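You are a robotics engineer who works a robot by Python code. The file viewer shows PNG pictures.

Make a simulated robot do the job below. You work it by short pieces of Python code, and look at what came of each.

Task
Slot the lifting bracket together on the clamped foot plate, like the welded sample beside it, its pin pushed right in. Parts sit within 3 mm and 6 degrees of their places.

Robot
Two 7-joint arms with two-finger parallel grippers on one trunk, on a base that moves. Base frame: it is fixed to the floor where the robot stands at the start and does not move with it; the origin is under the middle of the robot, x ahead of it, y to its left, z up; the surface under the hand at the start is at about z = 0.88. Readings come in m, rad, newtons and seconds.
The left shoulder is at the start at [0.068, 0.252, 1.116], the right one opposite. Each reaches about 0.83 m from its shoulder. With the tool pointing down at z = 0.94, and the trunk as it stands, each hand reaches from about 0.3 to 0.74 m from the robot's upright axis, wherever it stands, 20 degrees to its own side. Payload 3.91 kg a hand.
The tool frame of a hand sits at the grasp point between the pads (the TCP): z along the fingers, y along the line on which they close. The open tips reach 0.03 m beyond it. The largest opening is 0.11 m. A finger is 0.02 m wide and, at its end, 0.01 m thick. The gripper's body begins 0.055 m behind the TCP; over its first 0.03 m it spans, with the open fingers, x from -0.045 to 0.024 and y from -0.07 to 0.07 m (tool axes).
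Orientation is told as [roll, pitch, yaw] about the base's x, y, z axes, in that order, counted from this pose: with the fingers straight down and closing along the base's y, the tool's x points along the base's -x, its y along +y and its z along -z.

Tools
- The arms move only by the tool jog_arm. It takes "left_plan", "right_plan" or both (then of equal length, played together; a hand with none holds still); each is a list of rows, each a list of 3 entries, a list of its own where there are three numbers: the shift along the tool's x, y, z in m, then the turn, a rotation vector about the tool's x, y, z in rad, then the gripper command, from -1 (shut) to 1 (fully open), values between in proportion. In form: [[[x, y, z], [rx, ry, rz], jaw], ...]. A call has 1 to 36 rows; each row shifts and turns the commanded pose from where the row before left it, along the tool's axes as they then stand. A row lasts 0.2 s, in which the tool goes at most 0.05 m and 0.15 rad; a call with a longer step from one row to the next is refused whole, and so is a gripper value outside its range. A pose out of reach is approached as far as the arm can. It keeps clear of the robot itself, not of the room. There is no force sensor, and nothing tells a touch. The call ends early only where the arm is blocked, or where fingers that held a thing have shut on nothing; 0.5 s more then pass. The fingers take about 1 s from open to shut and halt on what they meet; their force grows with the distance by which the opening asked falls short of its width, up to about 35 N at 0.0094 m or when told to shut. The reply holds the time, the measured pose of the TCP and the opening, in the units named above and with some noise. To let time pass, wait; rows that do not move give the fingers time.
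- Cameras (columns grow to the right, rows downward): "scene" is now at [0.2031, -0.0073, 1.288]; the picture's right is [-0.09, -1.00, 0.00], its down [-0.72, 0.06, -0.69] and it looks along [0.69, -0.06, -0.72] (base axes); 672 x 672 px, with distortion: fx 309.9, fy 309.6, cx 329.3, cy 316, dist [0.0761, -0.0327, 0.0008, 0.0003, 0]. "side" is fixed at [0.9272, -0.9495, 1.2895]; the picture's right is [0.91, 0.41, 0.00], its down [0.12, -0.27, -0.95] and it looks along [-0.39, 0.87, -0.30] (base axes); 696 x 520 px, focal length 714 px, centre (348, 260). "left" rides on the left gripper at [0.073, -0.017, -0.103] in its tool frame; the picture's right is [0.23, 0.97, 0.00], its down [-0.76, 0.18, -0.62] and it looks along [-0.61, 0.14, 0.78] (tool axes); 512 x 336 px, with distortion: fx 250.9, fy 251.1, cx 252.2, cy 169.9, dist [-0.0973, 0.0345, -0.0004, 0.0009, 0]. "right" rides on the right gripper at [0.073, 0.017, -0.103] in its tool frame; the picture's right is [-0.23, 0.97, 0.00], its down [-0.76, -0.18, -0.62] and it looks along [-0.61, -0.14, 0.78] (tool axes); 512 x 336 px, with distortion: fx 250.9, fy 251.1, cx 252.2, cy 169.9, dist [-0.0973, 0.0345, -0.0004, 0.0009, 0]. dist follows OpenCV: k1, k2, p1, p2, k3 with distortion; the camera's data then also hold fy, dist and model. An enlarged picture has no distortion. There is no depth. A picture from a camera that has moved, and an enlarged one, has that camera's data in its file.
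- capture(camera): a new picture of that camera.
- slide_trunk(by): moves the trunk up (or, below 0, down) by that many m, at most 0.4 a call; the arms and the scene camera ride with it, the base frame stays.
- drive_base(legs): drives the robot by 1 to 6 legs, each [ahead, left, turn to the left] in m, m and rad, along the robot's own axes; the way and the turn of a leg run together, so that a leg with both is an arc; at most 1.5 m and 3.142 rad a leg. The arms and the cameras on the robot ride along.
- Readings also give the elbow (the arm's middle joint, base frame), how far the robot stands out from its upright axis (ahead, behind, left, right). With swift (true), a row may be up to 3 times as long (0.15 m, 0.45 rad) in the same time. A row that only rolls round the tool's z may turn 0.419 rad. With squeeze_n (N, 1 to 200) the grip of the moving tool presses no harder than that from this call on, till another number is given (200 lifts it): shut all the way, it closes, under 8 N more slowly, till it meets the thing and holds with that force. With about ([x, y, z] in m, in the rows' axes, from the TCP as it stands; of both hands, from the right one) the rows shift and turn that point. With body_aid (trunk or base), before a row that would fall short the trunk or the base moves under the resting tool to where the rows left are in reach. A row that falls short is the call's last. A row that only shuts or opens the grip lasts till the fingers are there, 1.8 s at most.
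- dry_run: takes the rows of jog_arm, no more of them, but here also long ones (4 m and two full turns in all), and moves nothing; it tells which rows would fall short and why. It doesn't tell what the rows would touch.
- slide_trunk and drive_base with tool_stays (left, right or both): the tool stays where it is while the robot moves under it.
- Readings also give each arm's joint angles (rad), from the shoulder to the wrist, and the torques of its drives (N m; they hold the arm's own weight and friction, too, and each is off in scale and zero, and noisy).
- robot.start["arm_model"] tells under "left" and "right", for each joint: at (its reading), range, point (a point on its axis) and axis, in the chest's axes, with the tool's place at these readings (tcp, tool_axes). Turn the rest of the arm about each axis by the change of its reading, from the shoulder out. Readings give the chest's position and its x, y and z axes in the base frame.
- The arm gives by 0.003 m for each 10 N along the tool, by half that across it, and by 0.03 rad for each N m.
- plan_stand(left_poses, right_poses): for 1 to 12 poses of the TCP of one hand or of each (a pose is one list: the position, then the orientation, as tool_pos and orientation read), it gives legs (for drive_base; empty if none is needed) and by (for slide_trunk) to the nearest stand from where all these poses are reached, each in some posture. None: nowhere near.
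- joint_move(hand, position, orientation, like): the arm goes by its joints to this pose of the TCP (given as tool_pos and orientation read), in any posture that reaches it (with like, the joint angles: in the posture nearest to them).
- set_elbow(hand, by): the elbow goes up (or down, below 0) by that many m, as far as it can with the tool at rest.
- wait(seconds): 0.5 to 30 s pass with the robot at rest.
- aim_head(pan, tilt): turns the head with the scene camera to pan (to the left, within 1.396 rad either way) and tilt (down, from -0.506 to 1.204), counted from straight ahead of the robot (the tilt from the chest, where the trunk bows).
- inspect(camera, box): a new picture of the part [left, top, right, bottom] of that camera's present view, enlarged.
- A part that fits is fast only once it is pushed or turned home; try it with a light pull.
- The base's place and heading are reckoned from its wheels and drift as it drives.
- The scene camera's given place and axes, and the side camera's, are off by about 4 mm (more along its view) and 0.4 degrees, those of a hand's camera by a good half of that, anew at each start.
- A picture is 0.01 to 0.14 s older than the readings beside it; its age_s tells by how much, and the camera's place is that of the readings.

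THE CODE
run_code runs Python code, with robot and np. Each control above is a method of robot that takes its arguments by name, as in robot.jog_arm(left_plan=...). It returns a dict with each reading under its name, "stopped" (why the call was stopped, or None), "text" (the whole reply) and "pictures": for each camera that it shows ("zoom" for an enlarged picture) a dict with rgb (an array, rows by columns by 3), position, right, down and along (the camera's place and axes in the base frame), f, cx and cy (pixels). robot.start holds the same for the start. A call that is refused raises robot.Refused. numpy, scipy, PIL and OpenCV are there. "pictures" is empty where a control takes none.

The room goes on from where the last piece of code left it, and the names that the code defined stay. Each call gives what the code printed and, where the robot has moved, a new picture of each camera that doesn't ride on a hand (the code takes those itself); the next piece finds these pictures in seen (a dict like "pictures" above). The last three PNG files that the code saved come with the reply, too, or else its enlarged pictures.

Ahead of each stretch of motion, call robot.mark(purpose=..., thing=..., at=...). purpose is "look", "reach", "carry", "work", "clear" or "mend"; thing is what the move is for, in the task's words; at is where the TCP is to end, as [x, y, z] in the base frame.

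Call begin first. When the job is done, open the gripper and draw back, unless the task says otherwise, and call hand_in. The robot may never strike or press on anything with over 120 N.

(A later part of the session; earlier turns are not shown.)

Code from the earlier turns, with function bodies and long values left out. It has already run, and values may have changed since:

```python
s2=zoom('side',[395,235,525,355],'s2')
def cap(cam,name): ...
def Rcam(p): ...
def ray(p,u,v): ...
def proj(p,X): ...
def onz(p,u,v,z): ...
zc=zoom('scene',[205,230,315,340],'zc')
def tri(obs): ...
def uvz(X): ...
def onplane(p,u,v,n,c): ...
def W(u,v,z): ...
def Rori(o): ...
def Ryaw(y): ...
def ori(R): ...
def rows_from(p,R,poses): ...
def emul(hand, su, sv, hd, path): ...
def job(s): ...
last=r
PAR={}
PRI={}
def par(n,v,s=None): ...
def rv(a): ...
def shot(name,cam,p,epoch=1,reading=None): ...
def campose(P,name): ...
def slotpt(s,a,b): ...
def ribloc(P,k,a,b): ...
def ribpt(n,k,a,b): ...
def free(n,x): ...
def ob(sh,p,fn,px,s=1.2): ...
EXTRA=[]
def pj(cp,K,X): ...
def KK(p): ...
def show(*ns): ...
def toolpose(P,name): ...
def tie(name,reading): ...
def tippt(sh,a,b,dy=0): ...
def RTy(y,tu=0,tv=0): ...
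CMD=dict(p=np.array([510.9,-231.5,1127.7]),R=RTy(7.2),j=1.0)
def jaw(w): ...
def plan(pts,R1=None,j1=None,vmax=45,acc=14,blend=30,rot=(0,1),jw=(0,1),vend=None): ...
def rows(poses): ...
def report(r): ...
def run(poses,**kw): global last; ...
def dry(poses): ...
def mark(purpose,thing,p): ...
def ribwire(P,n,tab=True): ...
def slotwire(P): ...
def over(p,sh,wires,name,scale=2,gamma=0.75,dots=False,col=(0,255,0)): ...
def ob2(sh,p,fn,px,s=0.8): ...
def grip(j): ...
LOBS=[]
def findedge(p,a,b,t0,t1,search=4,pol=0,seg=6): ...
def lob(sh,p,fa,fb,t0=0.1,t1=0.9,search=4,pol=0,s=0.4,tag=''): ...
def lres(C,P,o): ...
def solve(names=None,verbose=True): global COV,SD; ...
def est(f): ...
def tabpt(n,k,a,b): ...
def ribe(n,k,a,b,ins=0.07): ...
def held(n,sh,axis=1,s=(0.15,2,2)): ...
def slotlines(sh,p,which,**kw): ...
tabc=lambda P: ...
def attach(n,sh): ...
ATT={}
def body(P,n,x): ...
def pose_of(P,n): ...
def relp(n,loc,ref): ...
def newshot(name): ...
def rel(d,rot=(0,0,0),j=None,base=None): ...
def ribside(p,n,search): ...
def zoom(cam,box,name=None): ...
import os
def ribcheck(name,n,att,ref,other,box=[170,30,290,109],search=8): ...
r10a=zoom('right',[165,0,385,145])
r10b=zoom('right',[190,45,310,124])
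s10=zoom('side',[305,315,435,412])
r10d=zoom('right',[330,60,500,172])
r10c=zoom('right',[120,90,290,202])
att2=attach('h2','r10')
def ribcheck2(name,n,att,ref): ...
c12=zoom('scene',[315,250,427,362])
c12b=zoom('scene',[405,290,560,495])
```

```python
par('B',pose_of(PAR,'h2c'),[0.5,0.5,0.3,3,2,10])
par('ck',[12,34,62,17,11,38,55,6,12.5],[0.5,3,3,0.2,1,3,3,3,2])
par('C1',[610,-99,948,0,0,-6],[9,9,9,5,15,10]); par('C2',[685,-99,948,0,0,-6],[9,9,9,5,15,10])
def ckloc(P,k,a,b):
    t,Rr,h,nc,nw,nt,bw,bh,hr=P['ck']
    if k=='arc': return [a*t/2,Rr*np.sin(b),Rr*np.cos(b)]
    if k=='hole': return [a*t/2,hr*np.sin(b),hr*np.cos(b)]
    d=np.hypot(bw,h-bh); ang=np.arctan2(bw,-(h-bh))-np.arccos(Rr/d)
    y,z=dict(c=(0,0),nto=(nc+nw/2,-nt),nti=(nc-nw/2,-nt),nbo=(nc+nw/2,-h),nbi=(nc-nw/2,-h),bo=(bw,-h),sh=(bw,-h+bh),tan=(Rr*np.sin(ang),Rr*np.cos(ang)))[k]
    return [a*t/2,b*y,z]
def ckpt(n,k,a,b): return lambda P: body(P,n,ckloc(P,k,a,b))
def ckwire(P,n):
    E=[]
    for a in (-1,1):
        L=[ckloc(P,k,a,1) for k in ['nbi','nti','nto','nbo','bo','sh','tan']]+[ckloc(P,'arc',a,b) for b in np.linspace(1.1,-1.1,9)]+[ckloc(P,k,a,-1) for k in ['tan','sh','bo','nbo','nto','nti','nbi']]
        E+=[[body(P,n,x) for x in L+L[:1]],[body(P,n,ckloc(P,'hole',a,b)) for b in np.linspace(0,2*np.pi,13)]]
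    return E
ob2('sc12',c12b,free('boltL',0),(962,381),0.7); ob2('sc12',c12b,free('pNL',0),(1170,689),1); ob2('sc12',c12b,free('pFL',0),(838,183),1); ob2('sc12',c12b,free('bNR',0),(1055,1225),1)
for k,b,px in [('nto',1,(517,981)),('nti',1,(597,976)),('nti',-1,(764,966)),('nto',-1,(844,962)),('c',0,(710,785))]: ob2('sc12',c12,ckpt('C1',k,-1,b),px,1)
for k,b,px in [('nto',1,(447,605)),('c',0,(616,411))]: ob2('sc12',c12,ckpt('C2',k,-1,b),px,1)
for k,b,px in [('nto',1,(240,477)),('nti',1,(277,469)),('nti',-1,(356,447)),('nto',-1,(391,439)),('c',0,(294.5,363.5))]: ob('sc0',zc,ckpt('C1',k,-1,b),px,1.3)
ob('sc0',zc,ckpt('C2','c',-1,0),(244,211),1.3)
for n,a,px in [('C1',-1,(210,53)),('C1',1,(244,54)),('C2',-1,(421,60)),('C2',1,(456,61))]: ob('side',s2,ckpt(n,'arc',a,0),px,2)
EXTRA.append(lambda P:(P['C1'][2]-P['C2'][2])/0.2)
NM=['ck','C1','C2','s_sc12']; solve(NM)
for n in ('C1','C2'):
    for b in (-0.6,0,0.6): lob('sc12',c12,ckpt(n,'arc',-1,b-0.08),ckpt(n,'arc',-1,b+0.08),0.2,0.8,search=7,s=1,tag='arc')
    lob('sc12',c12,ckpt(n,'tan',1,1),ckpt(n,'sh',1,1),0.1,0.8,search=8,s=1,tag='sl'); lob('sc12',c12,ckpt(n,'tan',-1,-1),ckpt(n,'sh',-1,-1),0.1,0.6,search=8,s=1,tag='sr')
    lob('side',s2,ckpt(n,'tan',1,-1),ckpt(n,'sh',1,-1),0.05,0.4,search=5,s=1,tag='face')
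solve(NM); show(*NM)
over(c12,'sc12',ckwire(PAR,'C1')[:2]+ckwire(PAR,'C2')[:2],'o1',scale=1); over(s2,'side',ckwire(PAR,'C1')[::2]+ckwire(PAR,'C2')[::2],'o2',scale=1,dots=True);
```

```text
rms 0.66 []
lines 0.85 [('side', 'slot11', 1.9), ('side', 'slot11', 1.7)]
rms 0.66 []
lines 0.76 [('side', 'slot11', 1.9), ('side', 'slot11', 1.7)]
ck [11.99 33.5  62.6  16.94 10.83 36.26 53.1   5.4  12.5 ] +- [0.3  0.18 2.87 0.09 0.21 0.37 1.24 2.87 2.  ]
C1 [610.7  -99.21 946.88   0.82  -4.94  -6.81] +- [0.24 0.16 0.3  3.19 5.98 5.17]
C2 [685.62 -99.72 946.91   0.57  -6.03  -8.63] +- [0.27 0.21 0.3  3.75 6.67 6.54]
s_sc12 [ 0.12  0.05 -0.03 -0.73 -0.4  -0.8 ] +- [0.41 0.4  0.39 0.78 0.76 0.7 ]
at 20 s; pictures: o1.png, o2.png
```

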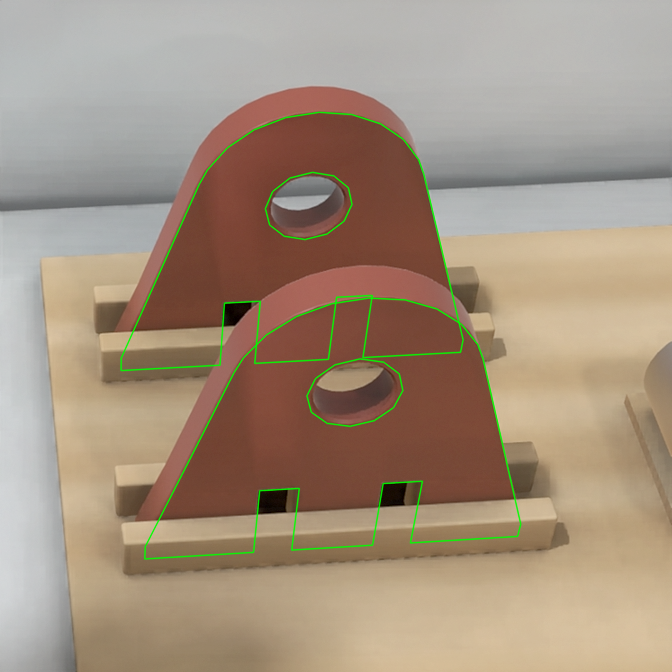

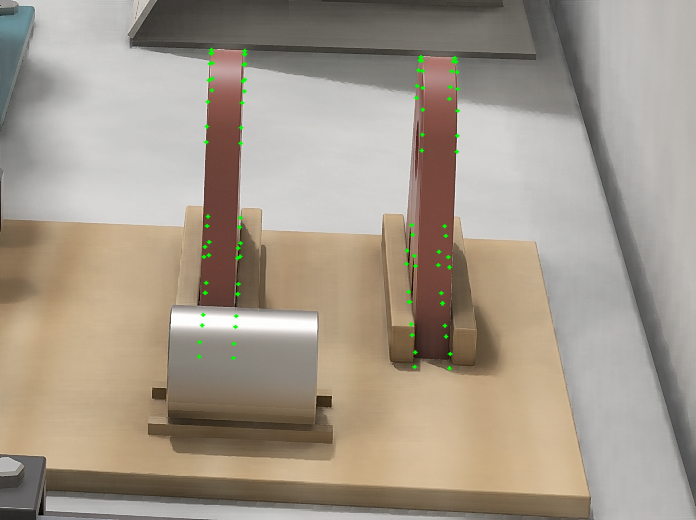

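```python
mark('clear','second rib of the lifting bracket',CMD['p']+[0,0,2])
r=run([rel((0,0,0),j=jaw(22)),rel((0,0,2),j=jaw(24))])
YC=-1000*np.pi/2-6.5
ps=plan([(CMD['p'][0],CMD['p'][1],1018),(610.9,-99.2,1038),(610.9,-99.2,980)],RTy(YC),jaw(38),blend=[(30,55),(50,30)],rot=(0.15,0.85),jw=(0.2,0.6),vend=10)
ps.append((ps[-1][0],ps[-1][1],-1))
if dry(ps):
    mark('reach','first cheek of the lifting bracket',(610.9,-99.2,980)); r=run(ps)
    r13=newshot('r13'); solve(['s_r13'],False)
    r13a=zoom('right',[130,0,400,178]); s13=zoom('side',[375,215,535,335])
    over(r13a,'r13',ckwire(PAR,'C1')[::2],'o1',dots=True); over(s13,'side',ckwire(PAR,'C1')[::2],'o2',dots=True,scale=1)
```

```text
t 21.4 stopped None tcp [ 549.6 -421.5  949.7] err [ 0.4 -1.1  0.5] rot err [-0.5 -1.   0.5] width 0.025
  q [2.112, 1.281, -1.552, 1.808, 1.597, -1.627, 0.538] tq [12.05, 0.06, 7.68, -1.22, 0.0, 0.05, 0.3] chest [0.1168, 0.045, 1.1263] base [0.0698, 0.0283, 0.293]
21 rows: every row is in reach
t 26.5 stopped None tcp [609.8 -99.9 979.6] err [-1.1 -0.7 -0.4] rot err [ 1.  -6.  -3.2] width 0.0119
  q [2.203, 0.475, -1.602, 1.597, 1.689, -1.595, 2.709] tq [17.97, 1.04, 7.4, -0.77, 0.46, -0.06, 0.39] chest [0.118, 0.0442, 1.1266] base [0.0698, 0.0283, 0.293]
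at 27 s; pictures: scene, side, o1.png, o2.png
```

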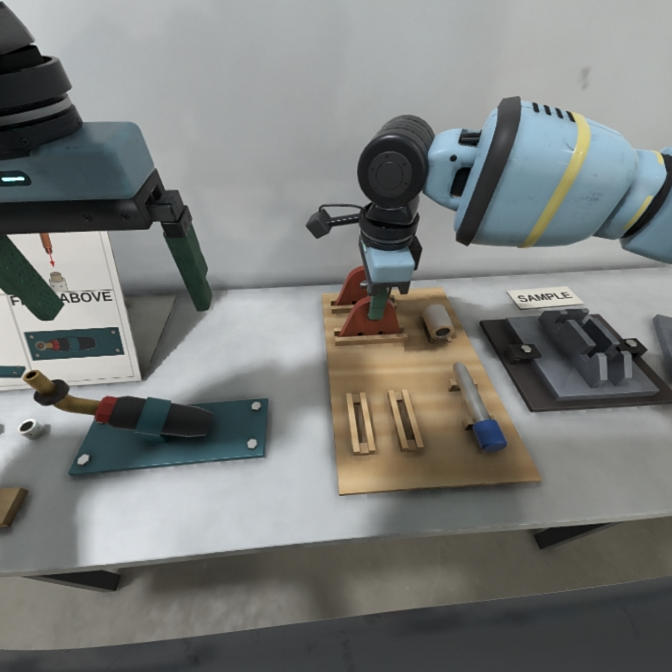

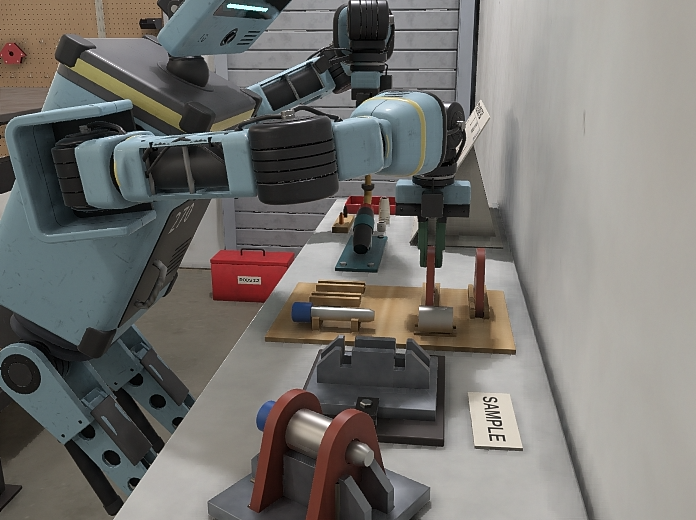

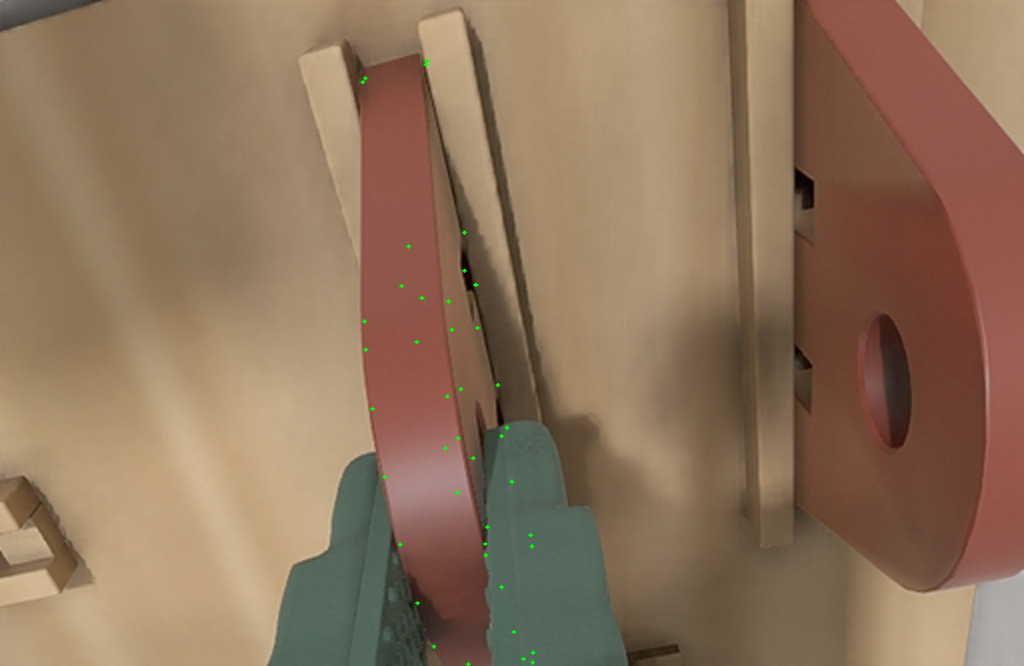

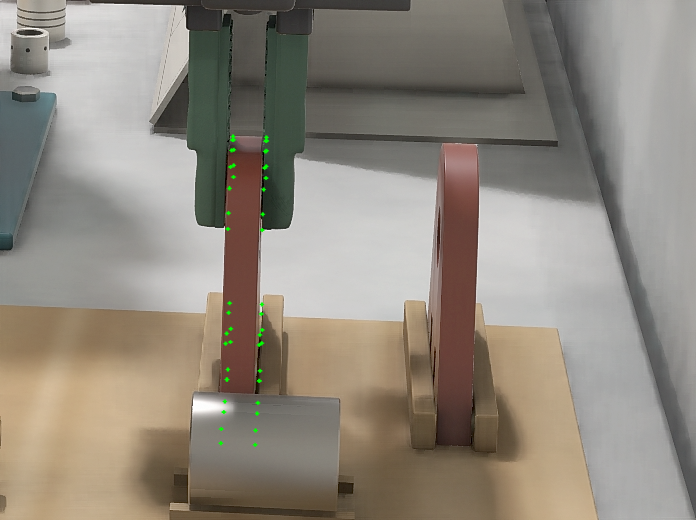

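```python
ps=plan([(610.9,-99.2,1056),(581.0,-403.8,1066),(581.0,-403.8,1044)],RTy(YC+2,0,2),blend=[(40,50),(30,14)],vmax=42,acc=12,vend=9)
if dry(ps):
    mark('carry','first cheek of the lifting bracket',(580.7,-404,996)); r=run(ps)
```

```text
13 rows: every row is in reach
t 29.7 stopped None tcp [ 579.6 -406.  1043.5] err [-1.4 -2.2 -0.5] rot err [ 1.  -1.  -5.2] width 0.0119
  q [2.309, 1.136, -1.539, 1.641, 1.693, -1.812, 2.108] tq [16.32, -1.75, 9.34, -1.71, 0.02, 0.05, 0.36] chest [0.1182, 0.044, 1.1261] base [0.0698, 0.0283, 0.293]
at 30 s; pictures: scene, side
```

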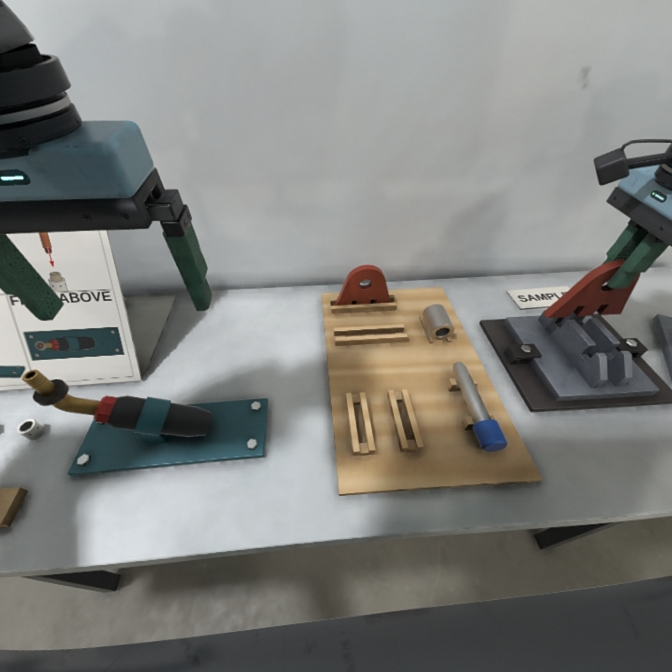

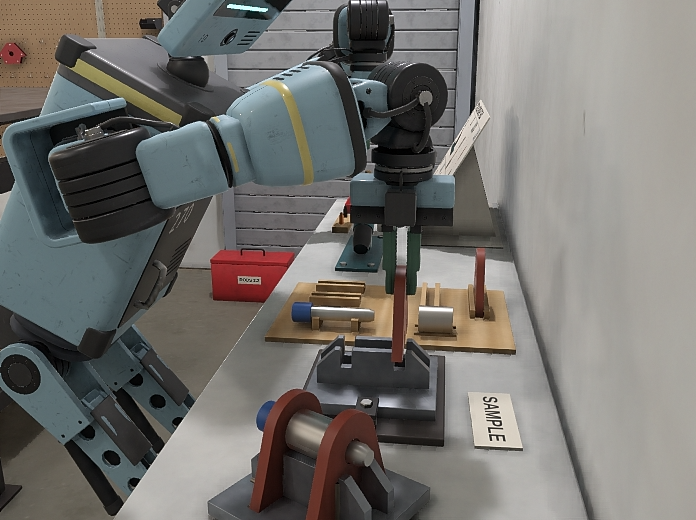

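```python
newshot('r14'); solve(['s_r14'],False)
ATT['tmp']=('r14',attach('C1','r13')); par('k1',pose_of(PAR,'tmp'),[10,10,10,30,30,30]); held('k1','r14',axis=0); show('k1')
r14a=zoom('right',[130,0,400,178]); s14=zoom('side',[315,275,475,395]); c14=zoom('scene',[505,245,665,405]); shot('sc14','scene',c14)
over(r14a,'r14',ribwire(PAR,'A',False)+ribwire(PAR,'B',False),'o1',dots=True); over(s14,'side',ckwire(PAR,'k1')[::2],'o2',dots=True); over(c14,'sc14',ckwire(PAR,'k1')[:1]+[[PAR['boltL'],PAR['pNL'],PAR['pNR']]],'o3',dots=True);
```

```text
k1 [ 579.81 -404.72 1010.96    0.09    1.31   -7.21] +-
at 30 s; pictures: o1.png, o2.png, o3.png
```

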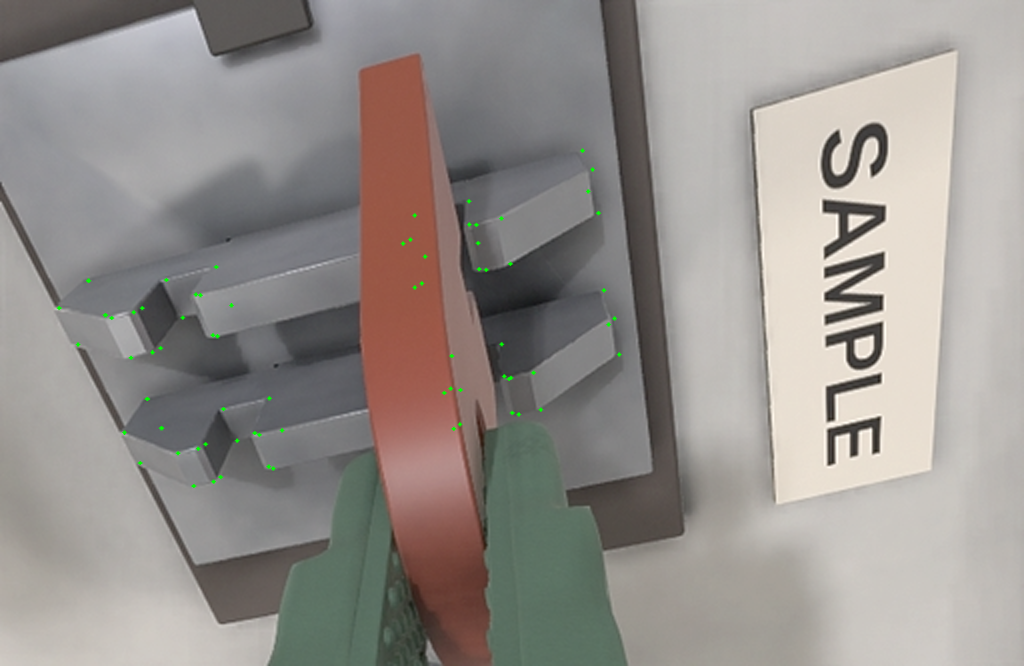

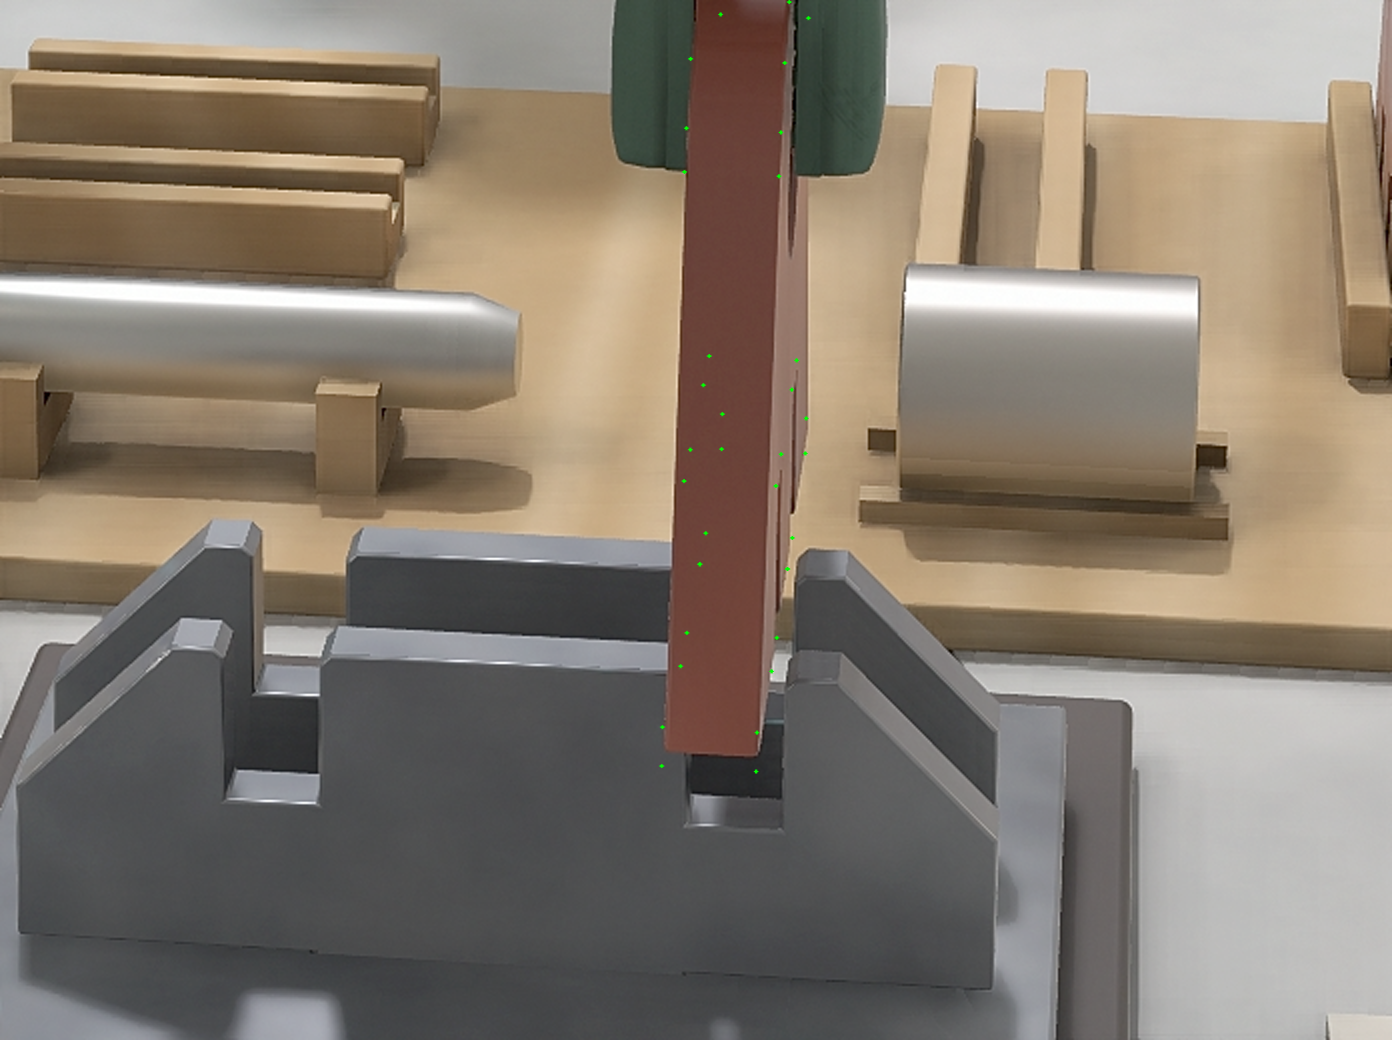

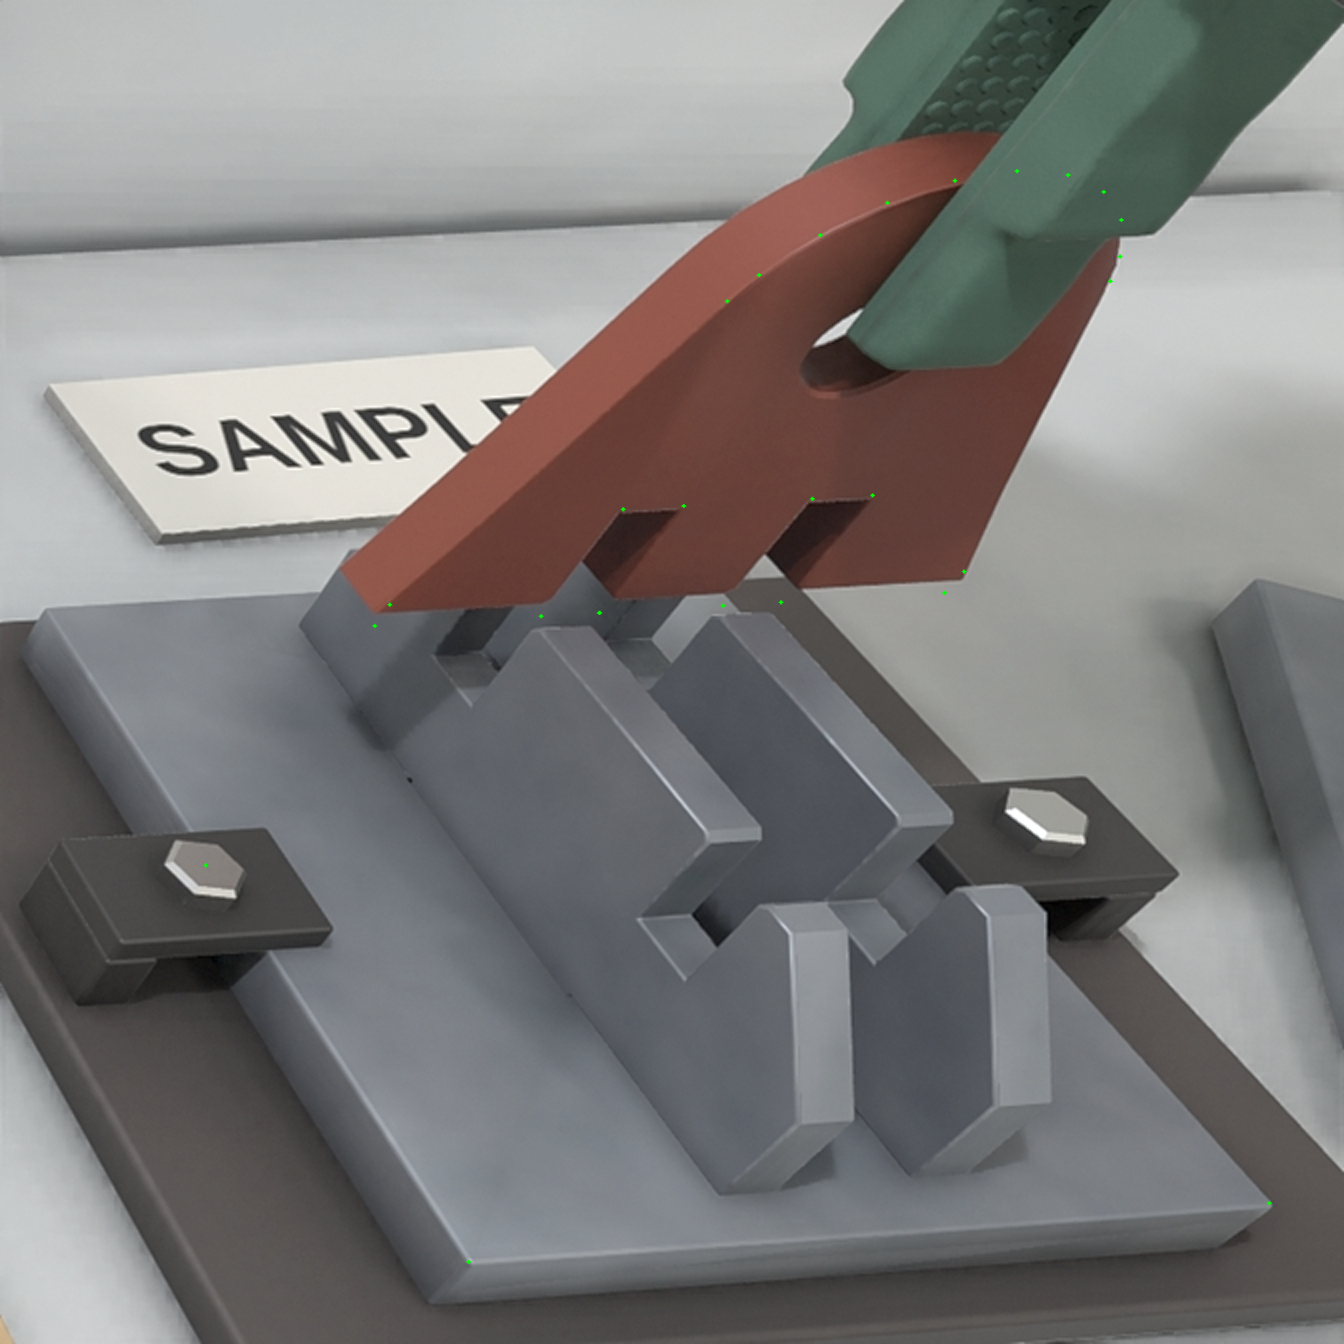

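```python
PAR['ck'][7]=0.0; PRI['ck'][0][7]=0.0; PRI['ck'][1][7]=0.01; PAR['ck'][6]=55; PAR['ck'][2]=59.5; PAR['ck'][8]=11.5; PRI['ck'][0][8]=11.5
for k,a,b,px in [('bo',-1,1,(376,614)),('bo',1,1,(339,569)),('bo',-1,-1,(964,578)),('nto',-1,1,(624,512)),('nti',-1,1,(683,509)),('nti',-1,-1,(811,502)),('nto',-1,-1,(871,498))]: ob2('sc14',c14,ckpt('k1',k,a,b),px,0.8)
for n,px in [('boltL',(206,866)),('boltR',(1048,814)),('pNL',(470,1263)),('pNR',(1271,1204)),('pFL',(46,609))]: ob2('sc14',c14,free(n,0),px,0.8)
for n,L in [('A',[('mt',-1,1,(707,831)),('mt',-1,-1,(760,827)),('ni',-1,1,(639,918)),('ni',-1,-1,(692,914)),('no',-1,1,(685,980)),('sh',-1,1,(800,1124)),('sh',-1,-1,(854,1120)),('bo',-1,1,(721,1195)),('bo',1,1,(300,626)),('no',1,1,(435,656)),('ni',1,1,(472,706))]),
 ('B',[('mt',-1,1,(898,815)),('mt',-1,-1,(951,812)),('sh',-1,1,(997,1106)),('sh',-1,-1,(1051,1102)),('no',-1,1,(875,963)),('bo',-1,1,(916,1176)),('mt',1,1,(724,615)),('mt',1,-1,(772,613))])]:
    for k,a,b,px in L: ob2('sc14',c14,ribpt(n,k,a,b),px,1)
for n,L in [('A',[('no',-1,-1,(256,695)),('mt',-1,-1,(358,557)),('te',-1,-1,(205,545))]),('B',[('no',-1,-1,(224,799)),('ni',-1,-1,(321,805)),('ni',1,-1,(686,825)),('no',1,-1,(783,830)),('bo',-1,-1,(19,933)),('bo',1,-1,(993,990)),('mt',-1,-1,(332,656))])]:
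    for k,a,b,px in L: ob2('side',s14,ribpt(n,k,a,b),px,1)
for k,a,b,px in [('bo',-1,-1,(665,751)),('bo',1,-1,(759,756))]: ob2('side',s14,ckpt('k1',k,a,b),px,0.7)
for k,a,b,px in [('bo',-1,1,(359,71)),('bo',1,1,(420,54))]: ob2('r14',r14a,ckpt('k1',k,a,b),px,0.7)
for n,L in [('A',[('no',-1,1,(163,281)),('ni',-1,1,(214,268)),('mt',-1,-1,(213,337)),('sh',1,-1,(594,215)),('sh',1,1,(588,171))]),('B',[('no',-1,1,(220,410)),('ni',-1,1,(267,399)),('sh',1,-1,(615,355))])]:
    for k,a,b,px in L: ob2('r14',r14a,ribpt(n,k,a,b),px,1)
ob2('r14',r14a,free('pFR',0),(652,472),0.8); ob2('r14',r14a,free('pNR',0),(196,565),0.8)
solve(); show('k1','ck','A','B','plate','C2')
def ckrel(n,side):
    def f(P):
        m=(body(P,'A',[side*31,0,0])+body(P,'B',[side*31,0,0]))/2; d=body(P,'A',[side*31,0,0])-body(P,'B',[side*31,0,0]); b=pose_of(P,n)
        return np.r_[body(P,n,[0,0,-P['ck'][2]])-m,b[3:5],b[5]-P['plate'][3],b[5]+1000*d[0]/d[1]]
    return f
print(est(ckrel('k1',1)))
```

```text
rms 0.64 []
lines 0.79 [('side', 'slot11', 1.9), ('side', 'slot11', 1.7)]
k1 [ 579.76 -404.61 1010.29   -2.89   -1.07   -7.24] +- [0.27 0.3  0.49 3.07 1.76 1.56]
ck [11.8  33.4  59.34 16.9  10.77 36.34 54.42 -0.   11.5 ] +- [0.15 0.17 0.43 0.08 0.17 0.37 0.16 0.01 2.  ]
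A [ 549.26 -386.72  946.32   -1.1     0.41   -4.77] +- [0.24 0.24 0.26 2.65 1.66 2.4 ]
B [ 549.75 -420.7   946.52   -1.16   -1.51   -3.11] +- [0.25 0.27 0.25 2.83 1.48 2.83]
plate [ 549.34 -403.58  902.77   -6.34] +- [0.24 0.25 0.28 1.27]
C2 [685.43 -99.73 946.72   0.29  -3.21  -6.83] +- [0.51 0.48 0.49 3.79 6.41 6.58]
(array([ -0.68,  -0.95,   4.51,  -2.89,  -1.07,  -0.89, -21.87]), array([0.12, 0.18, 0.18, 3.07, 1.76, 1.8 , 3.6 ]))
at 30 s; pictures: none, as the robot has not moved
```

```python
def zerr(): return 1000*last['right_tool_pos'][2]-CMD['p'][2]
def lower(d,stages,rot=(0,0,0),lim=3.2):
    b=(CMD['p'].copy(),CMD['R'].copy(),CMD['j'])
    for zs_ in stages:
        r=run([rel((d[0],d[1],-z),rot,base=b) for z in zs_])
        if r['stopped'] or zerr()>lim: print('held up'); return False
    return True
attk1=attach('k1','r14')
ok=lower((0.6,0.8),[(3.5,12),(21,28,34),(42,47,49.5)],rot=(2,0,0))
newshot('r15'); solve(['s_r15'],False); ATT['k1b']=('r15',attk1); print(ckrel('k1b',1)(PAR))
s15=zoom('side',[315,290,475,410],'o2'); c15=zoom('scene',[505,255,665,415],'o3')
```

```text
t 30.8 stopped None tcp [ 579.4 -403.6 1032.5] err [-2.2 -0.6  0.5] rot err [-2.  -6.  -4.2] width 0.0119
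  q [2.286, 1.141, -1.543, 1.66, 1.682, -1.784, 2.117] tq [15.83, -1.09, 9.33, -1.7, 0.16, -0.11, 0.31] chest [0.1184, 0.0441, 1.1261] base [0.0698, 0.0283, 0.293]
t 32.0 stopped None tcp [ 579.5 -404.4 1011.3] err [-2.1 -1.4  1.3] rot err [-0.  -2.  -5.2] width 0.0119
  q [2.246, 1.154, -1.552, 1.676, 1.663, -1.744, 2.117] tq [16.23, -1.22, 9.92, -1.27, 0.13, 0.12, 0.29] chest [0.1183, 0.044, 1.1261] base [0.0698, 0.0283, 0.293]
t 32.8 stopped None tcp [ 579.5 -405.1  996.4] err [-2.1 -2.1  1.9] rot err [-0.  -4.  -5.2] width 0.0119
  q [2.217, 1.164, -1.557, 1.689, 1.648, -1.71, 2.117] tq [15.41, -0.22, 9.62, -1.23, 0.04, -0.04, 0.37] chest [0.1184, 0.0441, 1.1261] base [0.0698, 0.0283, 0.293]
[ -0.4764   0.1287 -42.9606  -2.8629  -3.3611  -0.5266 -21.5009]
at 33 s; pictures: scene, side, o2.png, o3.png
```

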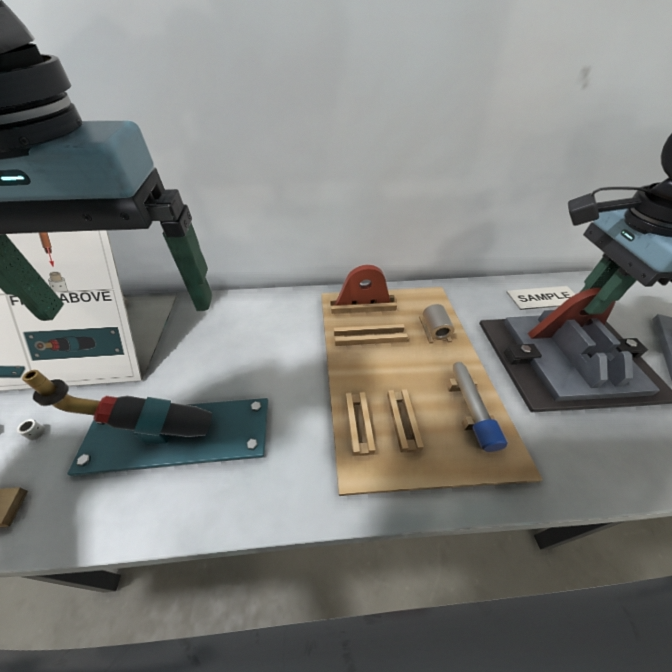

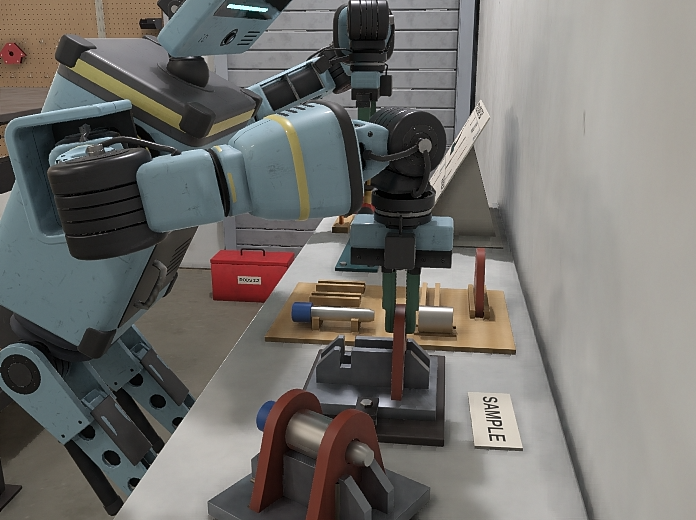

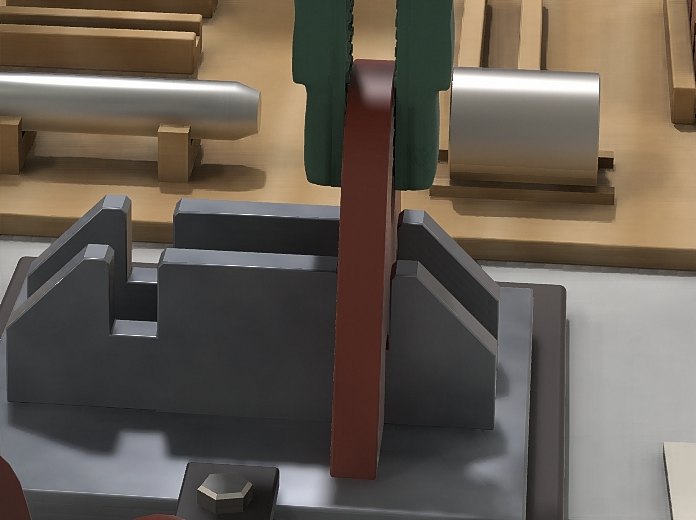

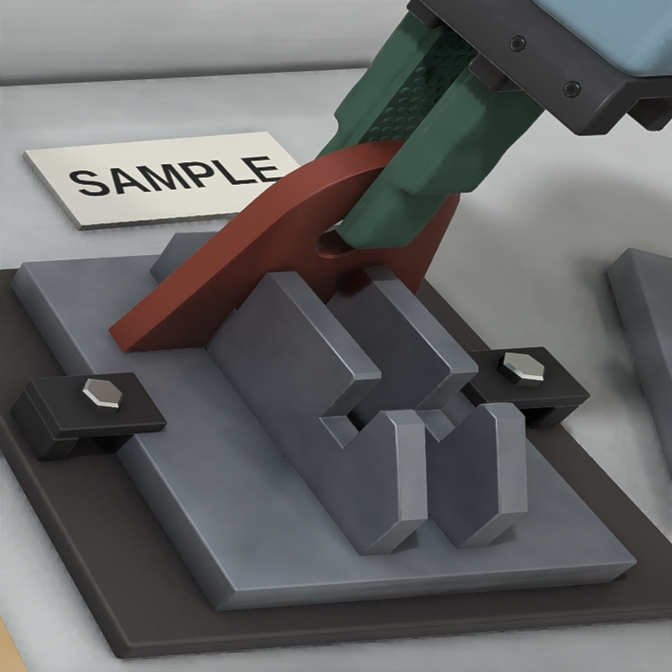

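```python
mark('clear','first cheek of the lifting bracket',CMD['p']+[-1,0,2])
r=run([rel((-0.5,0,-0.5),j=jaw(26)),rel((-1,0,2),j=jaw(38))])
ps=plan([(CMD['p'][0],CMD['p'][1],1050),(686.8,-99.4,1040),(686.8,-99.4,980)],RTy(YC+3,1,3),blend=[(24,55),(50,28)],vend=10)
ps.append((ps[-1][0],ps[-1][1],-1))
if dry(ps):
    mark('reach','second cheek of the lifting bracket',(685.6,-99.7,980)); r=run(ps)
    r16=newshot('r16'); solve(['s_r16'],False); ATT['tmp']=('r16',attk1)
    r16a=zoom('right',[130,0,400,178]); s16=zoom('side',[310,205,570,410],'o2')
    over(r16a,'r16',ckwire(PAR,'tmp')[::2],'o1',dots=True,scale=1); print(pose_of(PAR,'tmp'))
```

```text
t 33.9 stopped None tcp [ 580.2 -404.8  996.8] err [-0.4 -1.8  0.3] rot err [ 1.   1.  -2.2] width 0.038
  q [2.231, 1.161, -1.58, 1.686, 1.656, -1.707, 2.115] tq [13.84, -1.35, 8.02, -1.63, 0.06, 0.01, 0.29] chest [0.116, 0.0434, 1.1286] base [0.0698, 0.0283, 0.293]
14 rows: every row is in reach
t 37.5 stopped None tcp [685.7 -99.4 980.4] err [-1.1 -0.   0.4] rot err [-1.   0.  -3.2] width 0.0118
  q [2.185, 0.321, -1.6, 1.187, 1.674, -1.618, 2.452] tq [20.33, 1.78, 6.8, -1.47, -0.02, 0.11, 0.35] chest [0.116, 0.0446, 1.1257] base [0.0698, 0.0283, 0.293]
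[685.6852 -97.8985 946.9017  -2.7476   1.1545  -5.6226]
at 38 s; pictures: scene, side, o2.png, o1.png
```

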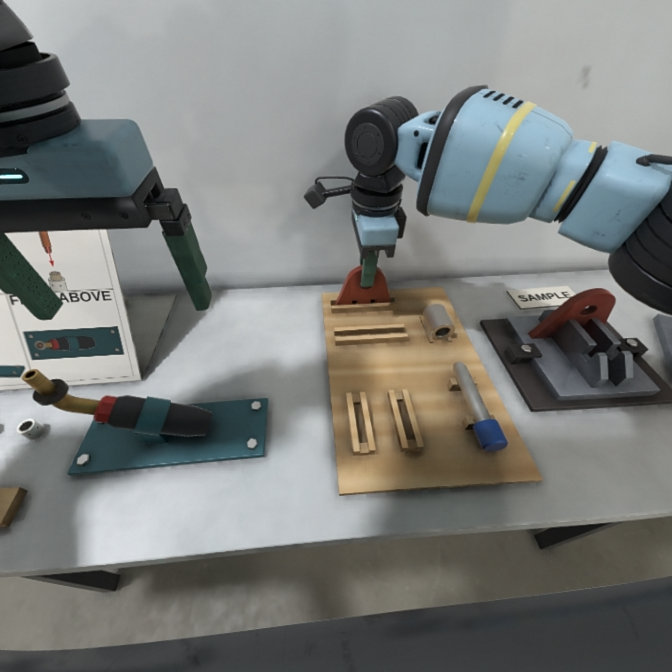

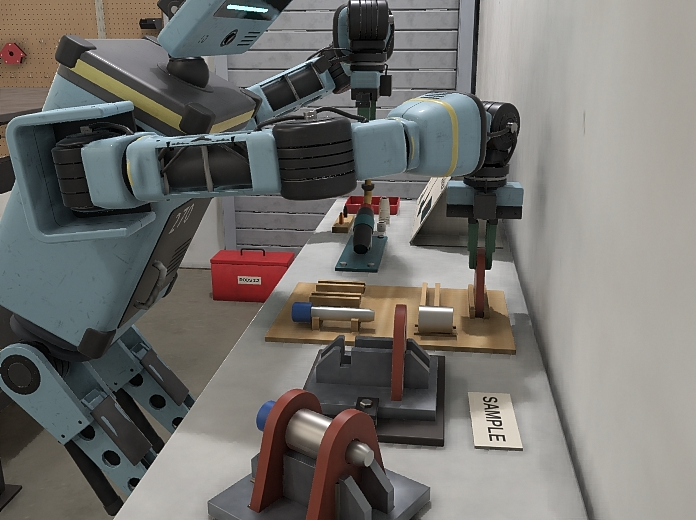

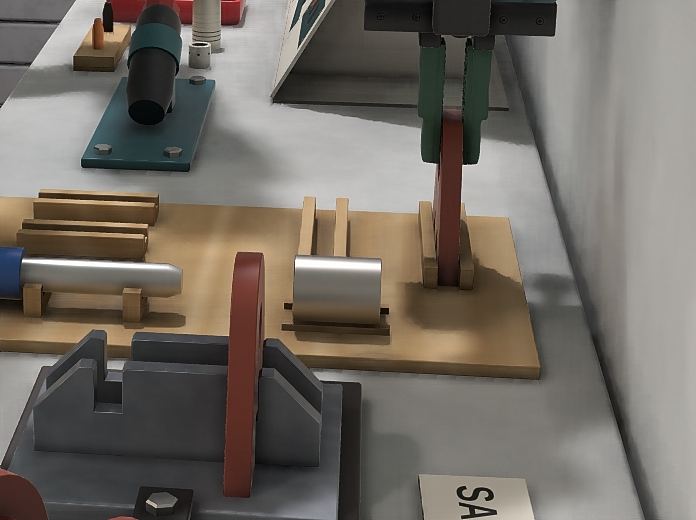

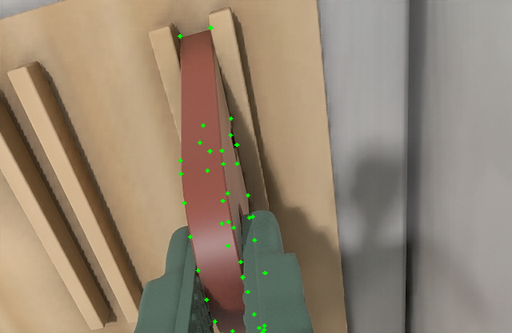

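```python
ps=plan([(686.8,-99.4,1045),(545,-255,1064),(519.9,-401.8,1066),(519.9,-401.8,1044)],RTy(YC+3,2,2),blend=[(35,50),(80,70),(30,14)],vmax=42,acc=12,vend=9)
if dry(ps):
    mark('carry','second cheek of the lifting bracket',(518.5,-403.5,996)); r=run(ps)
```

```text
14 rows: every row is in reach
t 40.8 stopped None tcp [ 520.1 -403.6 1043.3] err [ 0.2 -1.8 -0.7] rot err [-1.   1.  -6.2] width 0.0118
  q [2.304, 1.286, -1.485, 1.88, 1.737, -1.847, 2.206] tq [13.2, -2.27, 9.24, -2.4, -0.05, 0.09, 0.27] chest [0.1164, 0.0444, 1.1255] base [0.0698, 0.0283, 0.293]
at 41 s; pictures: scene, side
```

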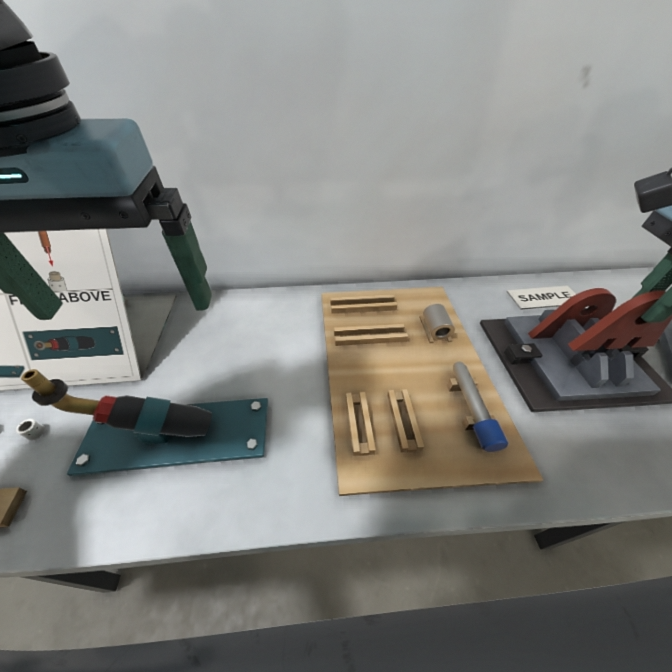

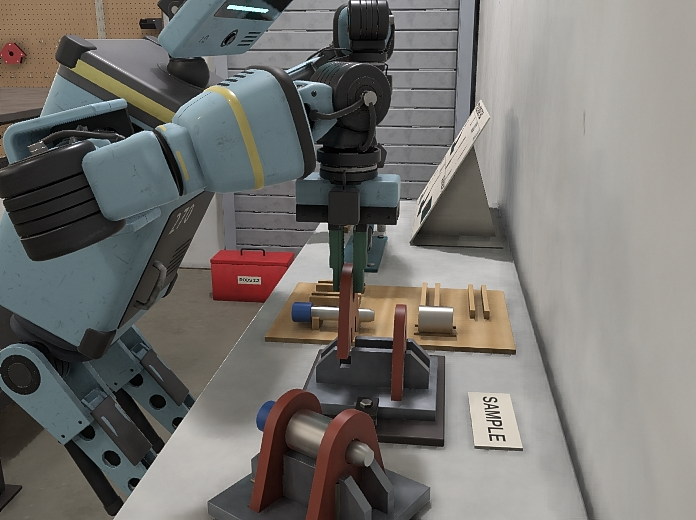

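```python
newshot('r17'); solve(['s_r17'],False)
ATT['tmp']=('r17',attk1); par('k2',pose_of(PAR,'tmp')+[0,-1.3,0,0,0,0],[10,10,10,30,30,30]); held('k2','r17',axis=0); show('k2')
r17a=zoom('right',[130,0,400,178]); s17=zoom('side',[285,275,445,395]); c17=zoom('scene',[510,270,670,430]); shot('sc17','scene',c17)
over(r17a,'r17',ribwire(PAR,'A',False)+ribwire(PAR,'B',False),'o1',dots=True); over(s17,'side',ckwire(PAR,'k2')[::2],'o2',dots=True); over(c17,'sc17',ckwire(PAR,'k2')[:1]+[[PAR['boltL'],PAR['pNL'],PAR['pNR']]],'o3',dots=True);
```

```text
k2 [ 519.44 -403.72 1009.98   -1.88    1.77   -6.38] +-
at 41 s; pictures: o1.png, o2.png, o3.png
```

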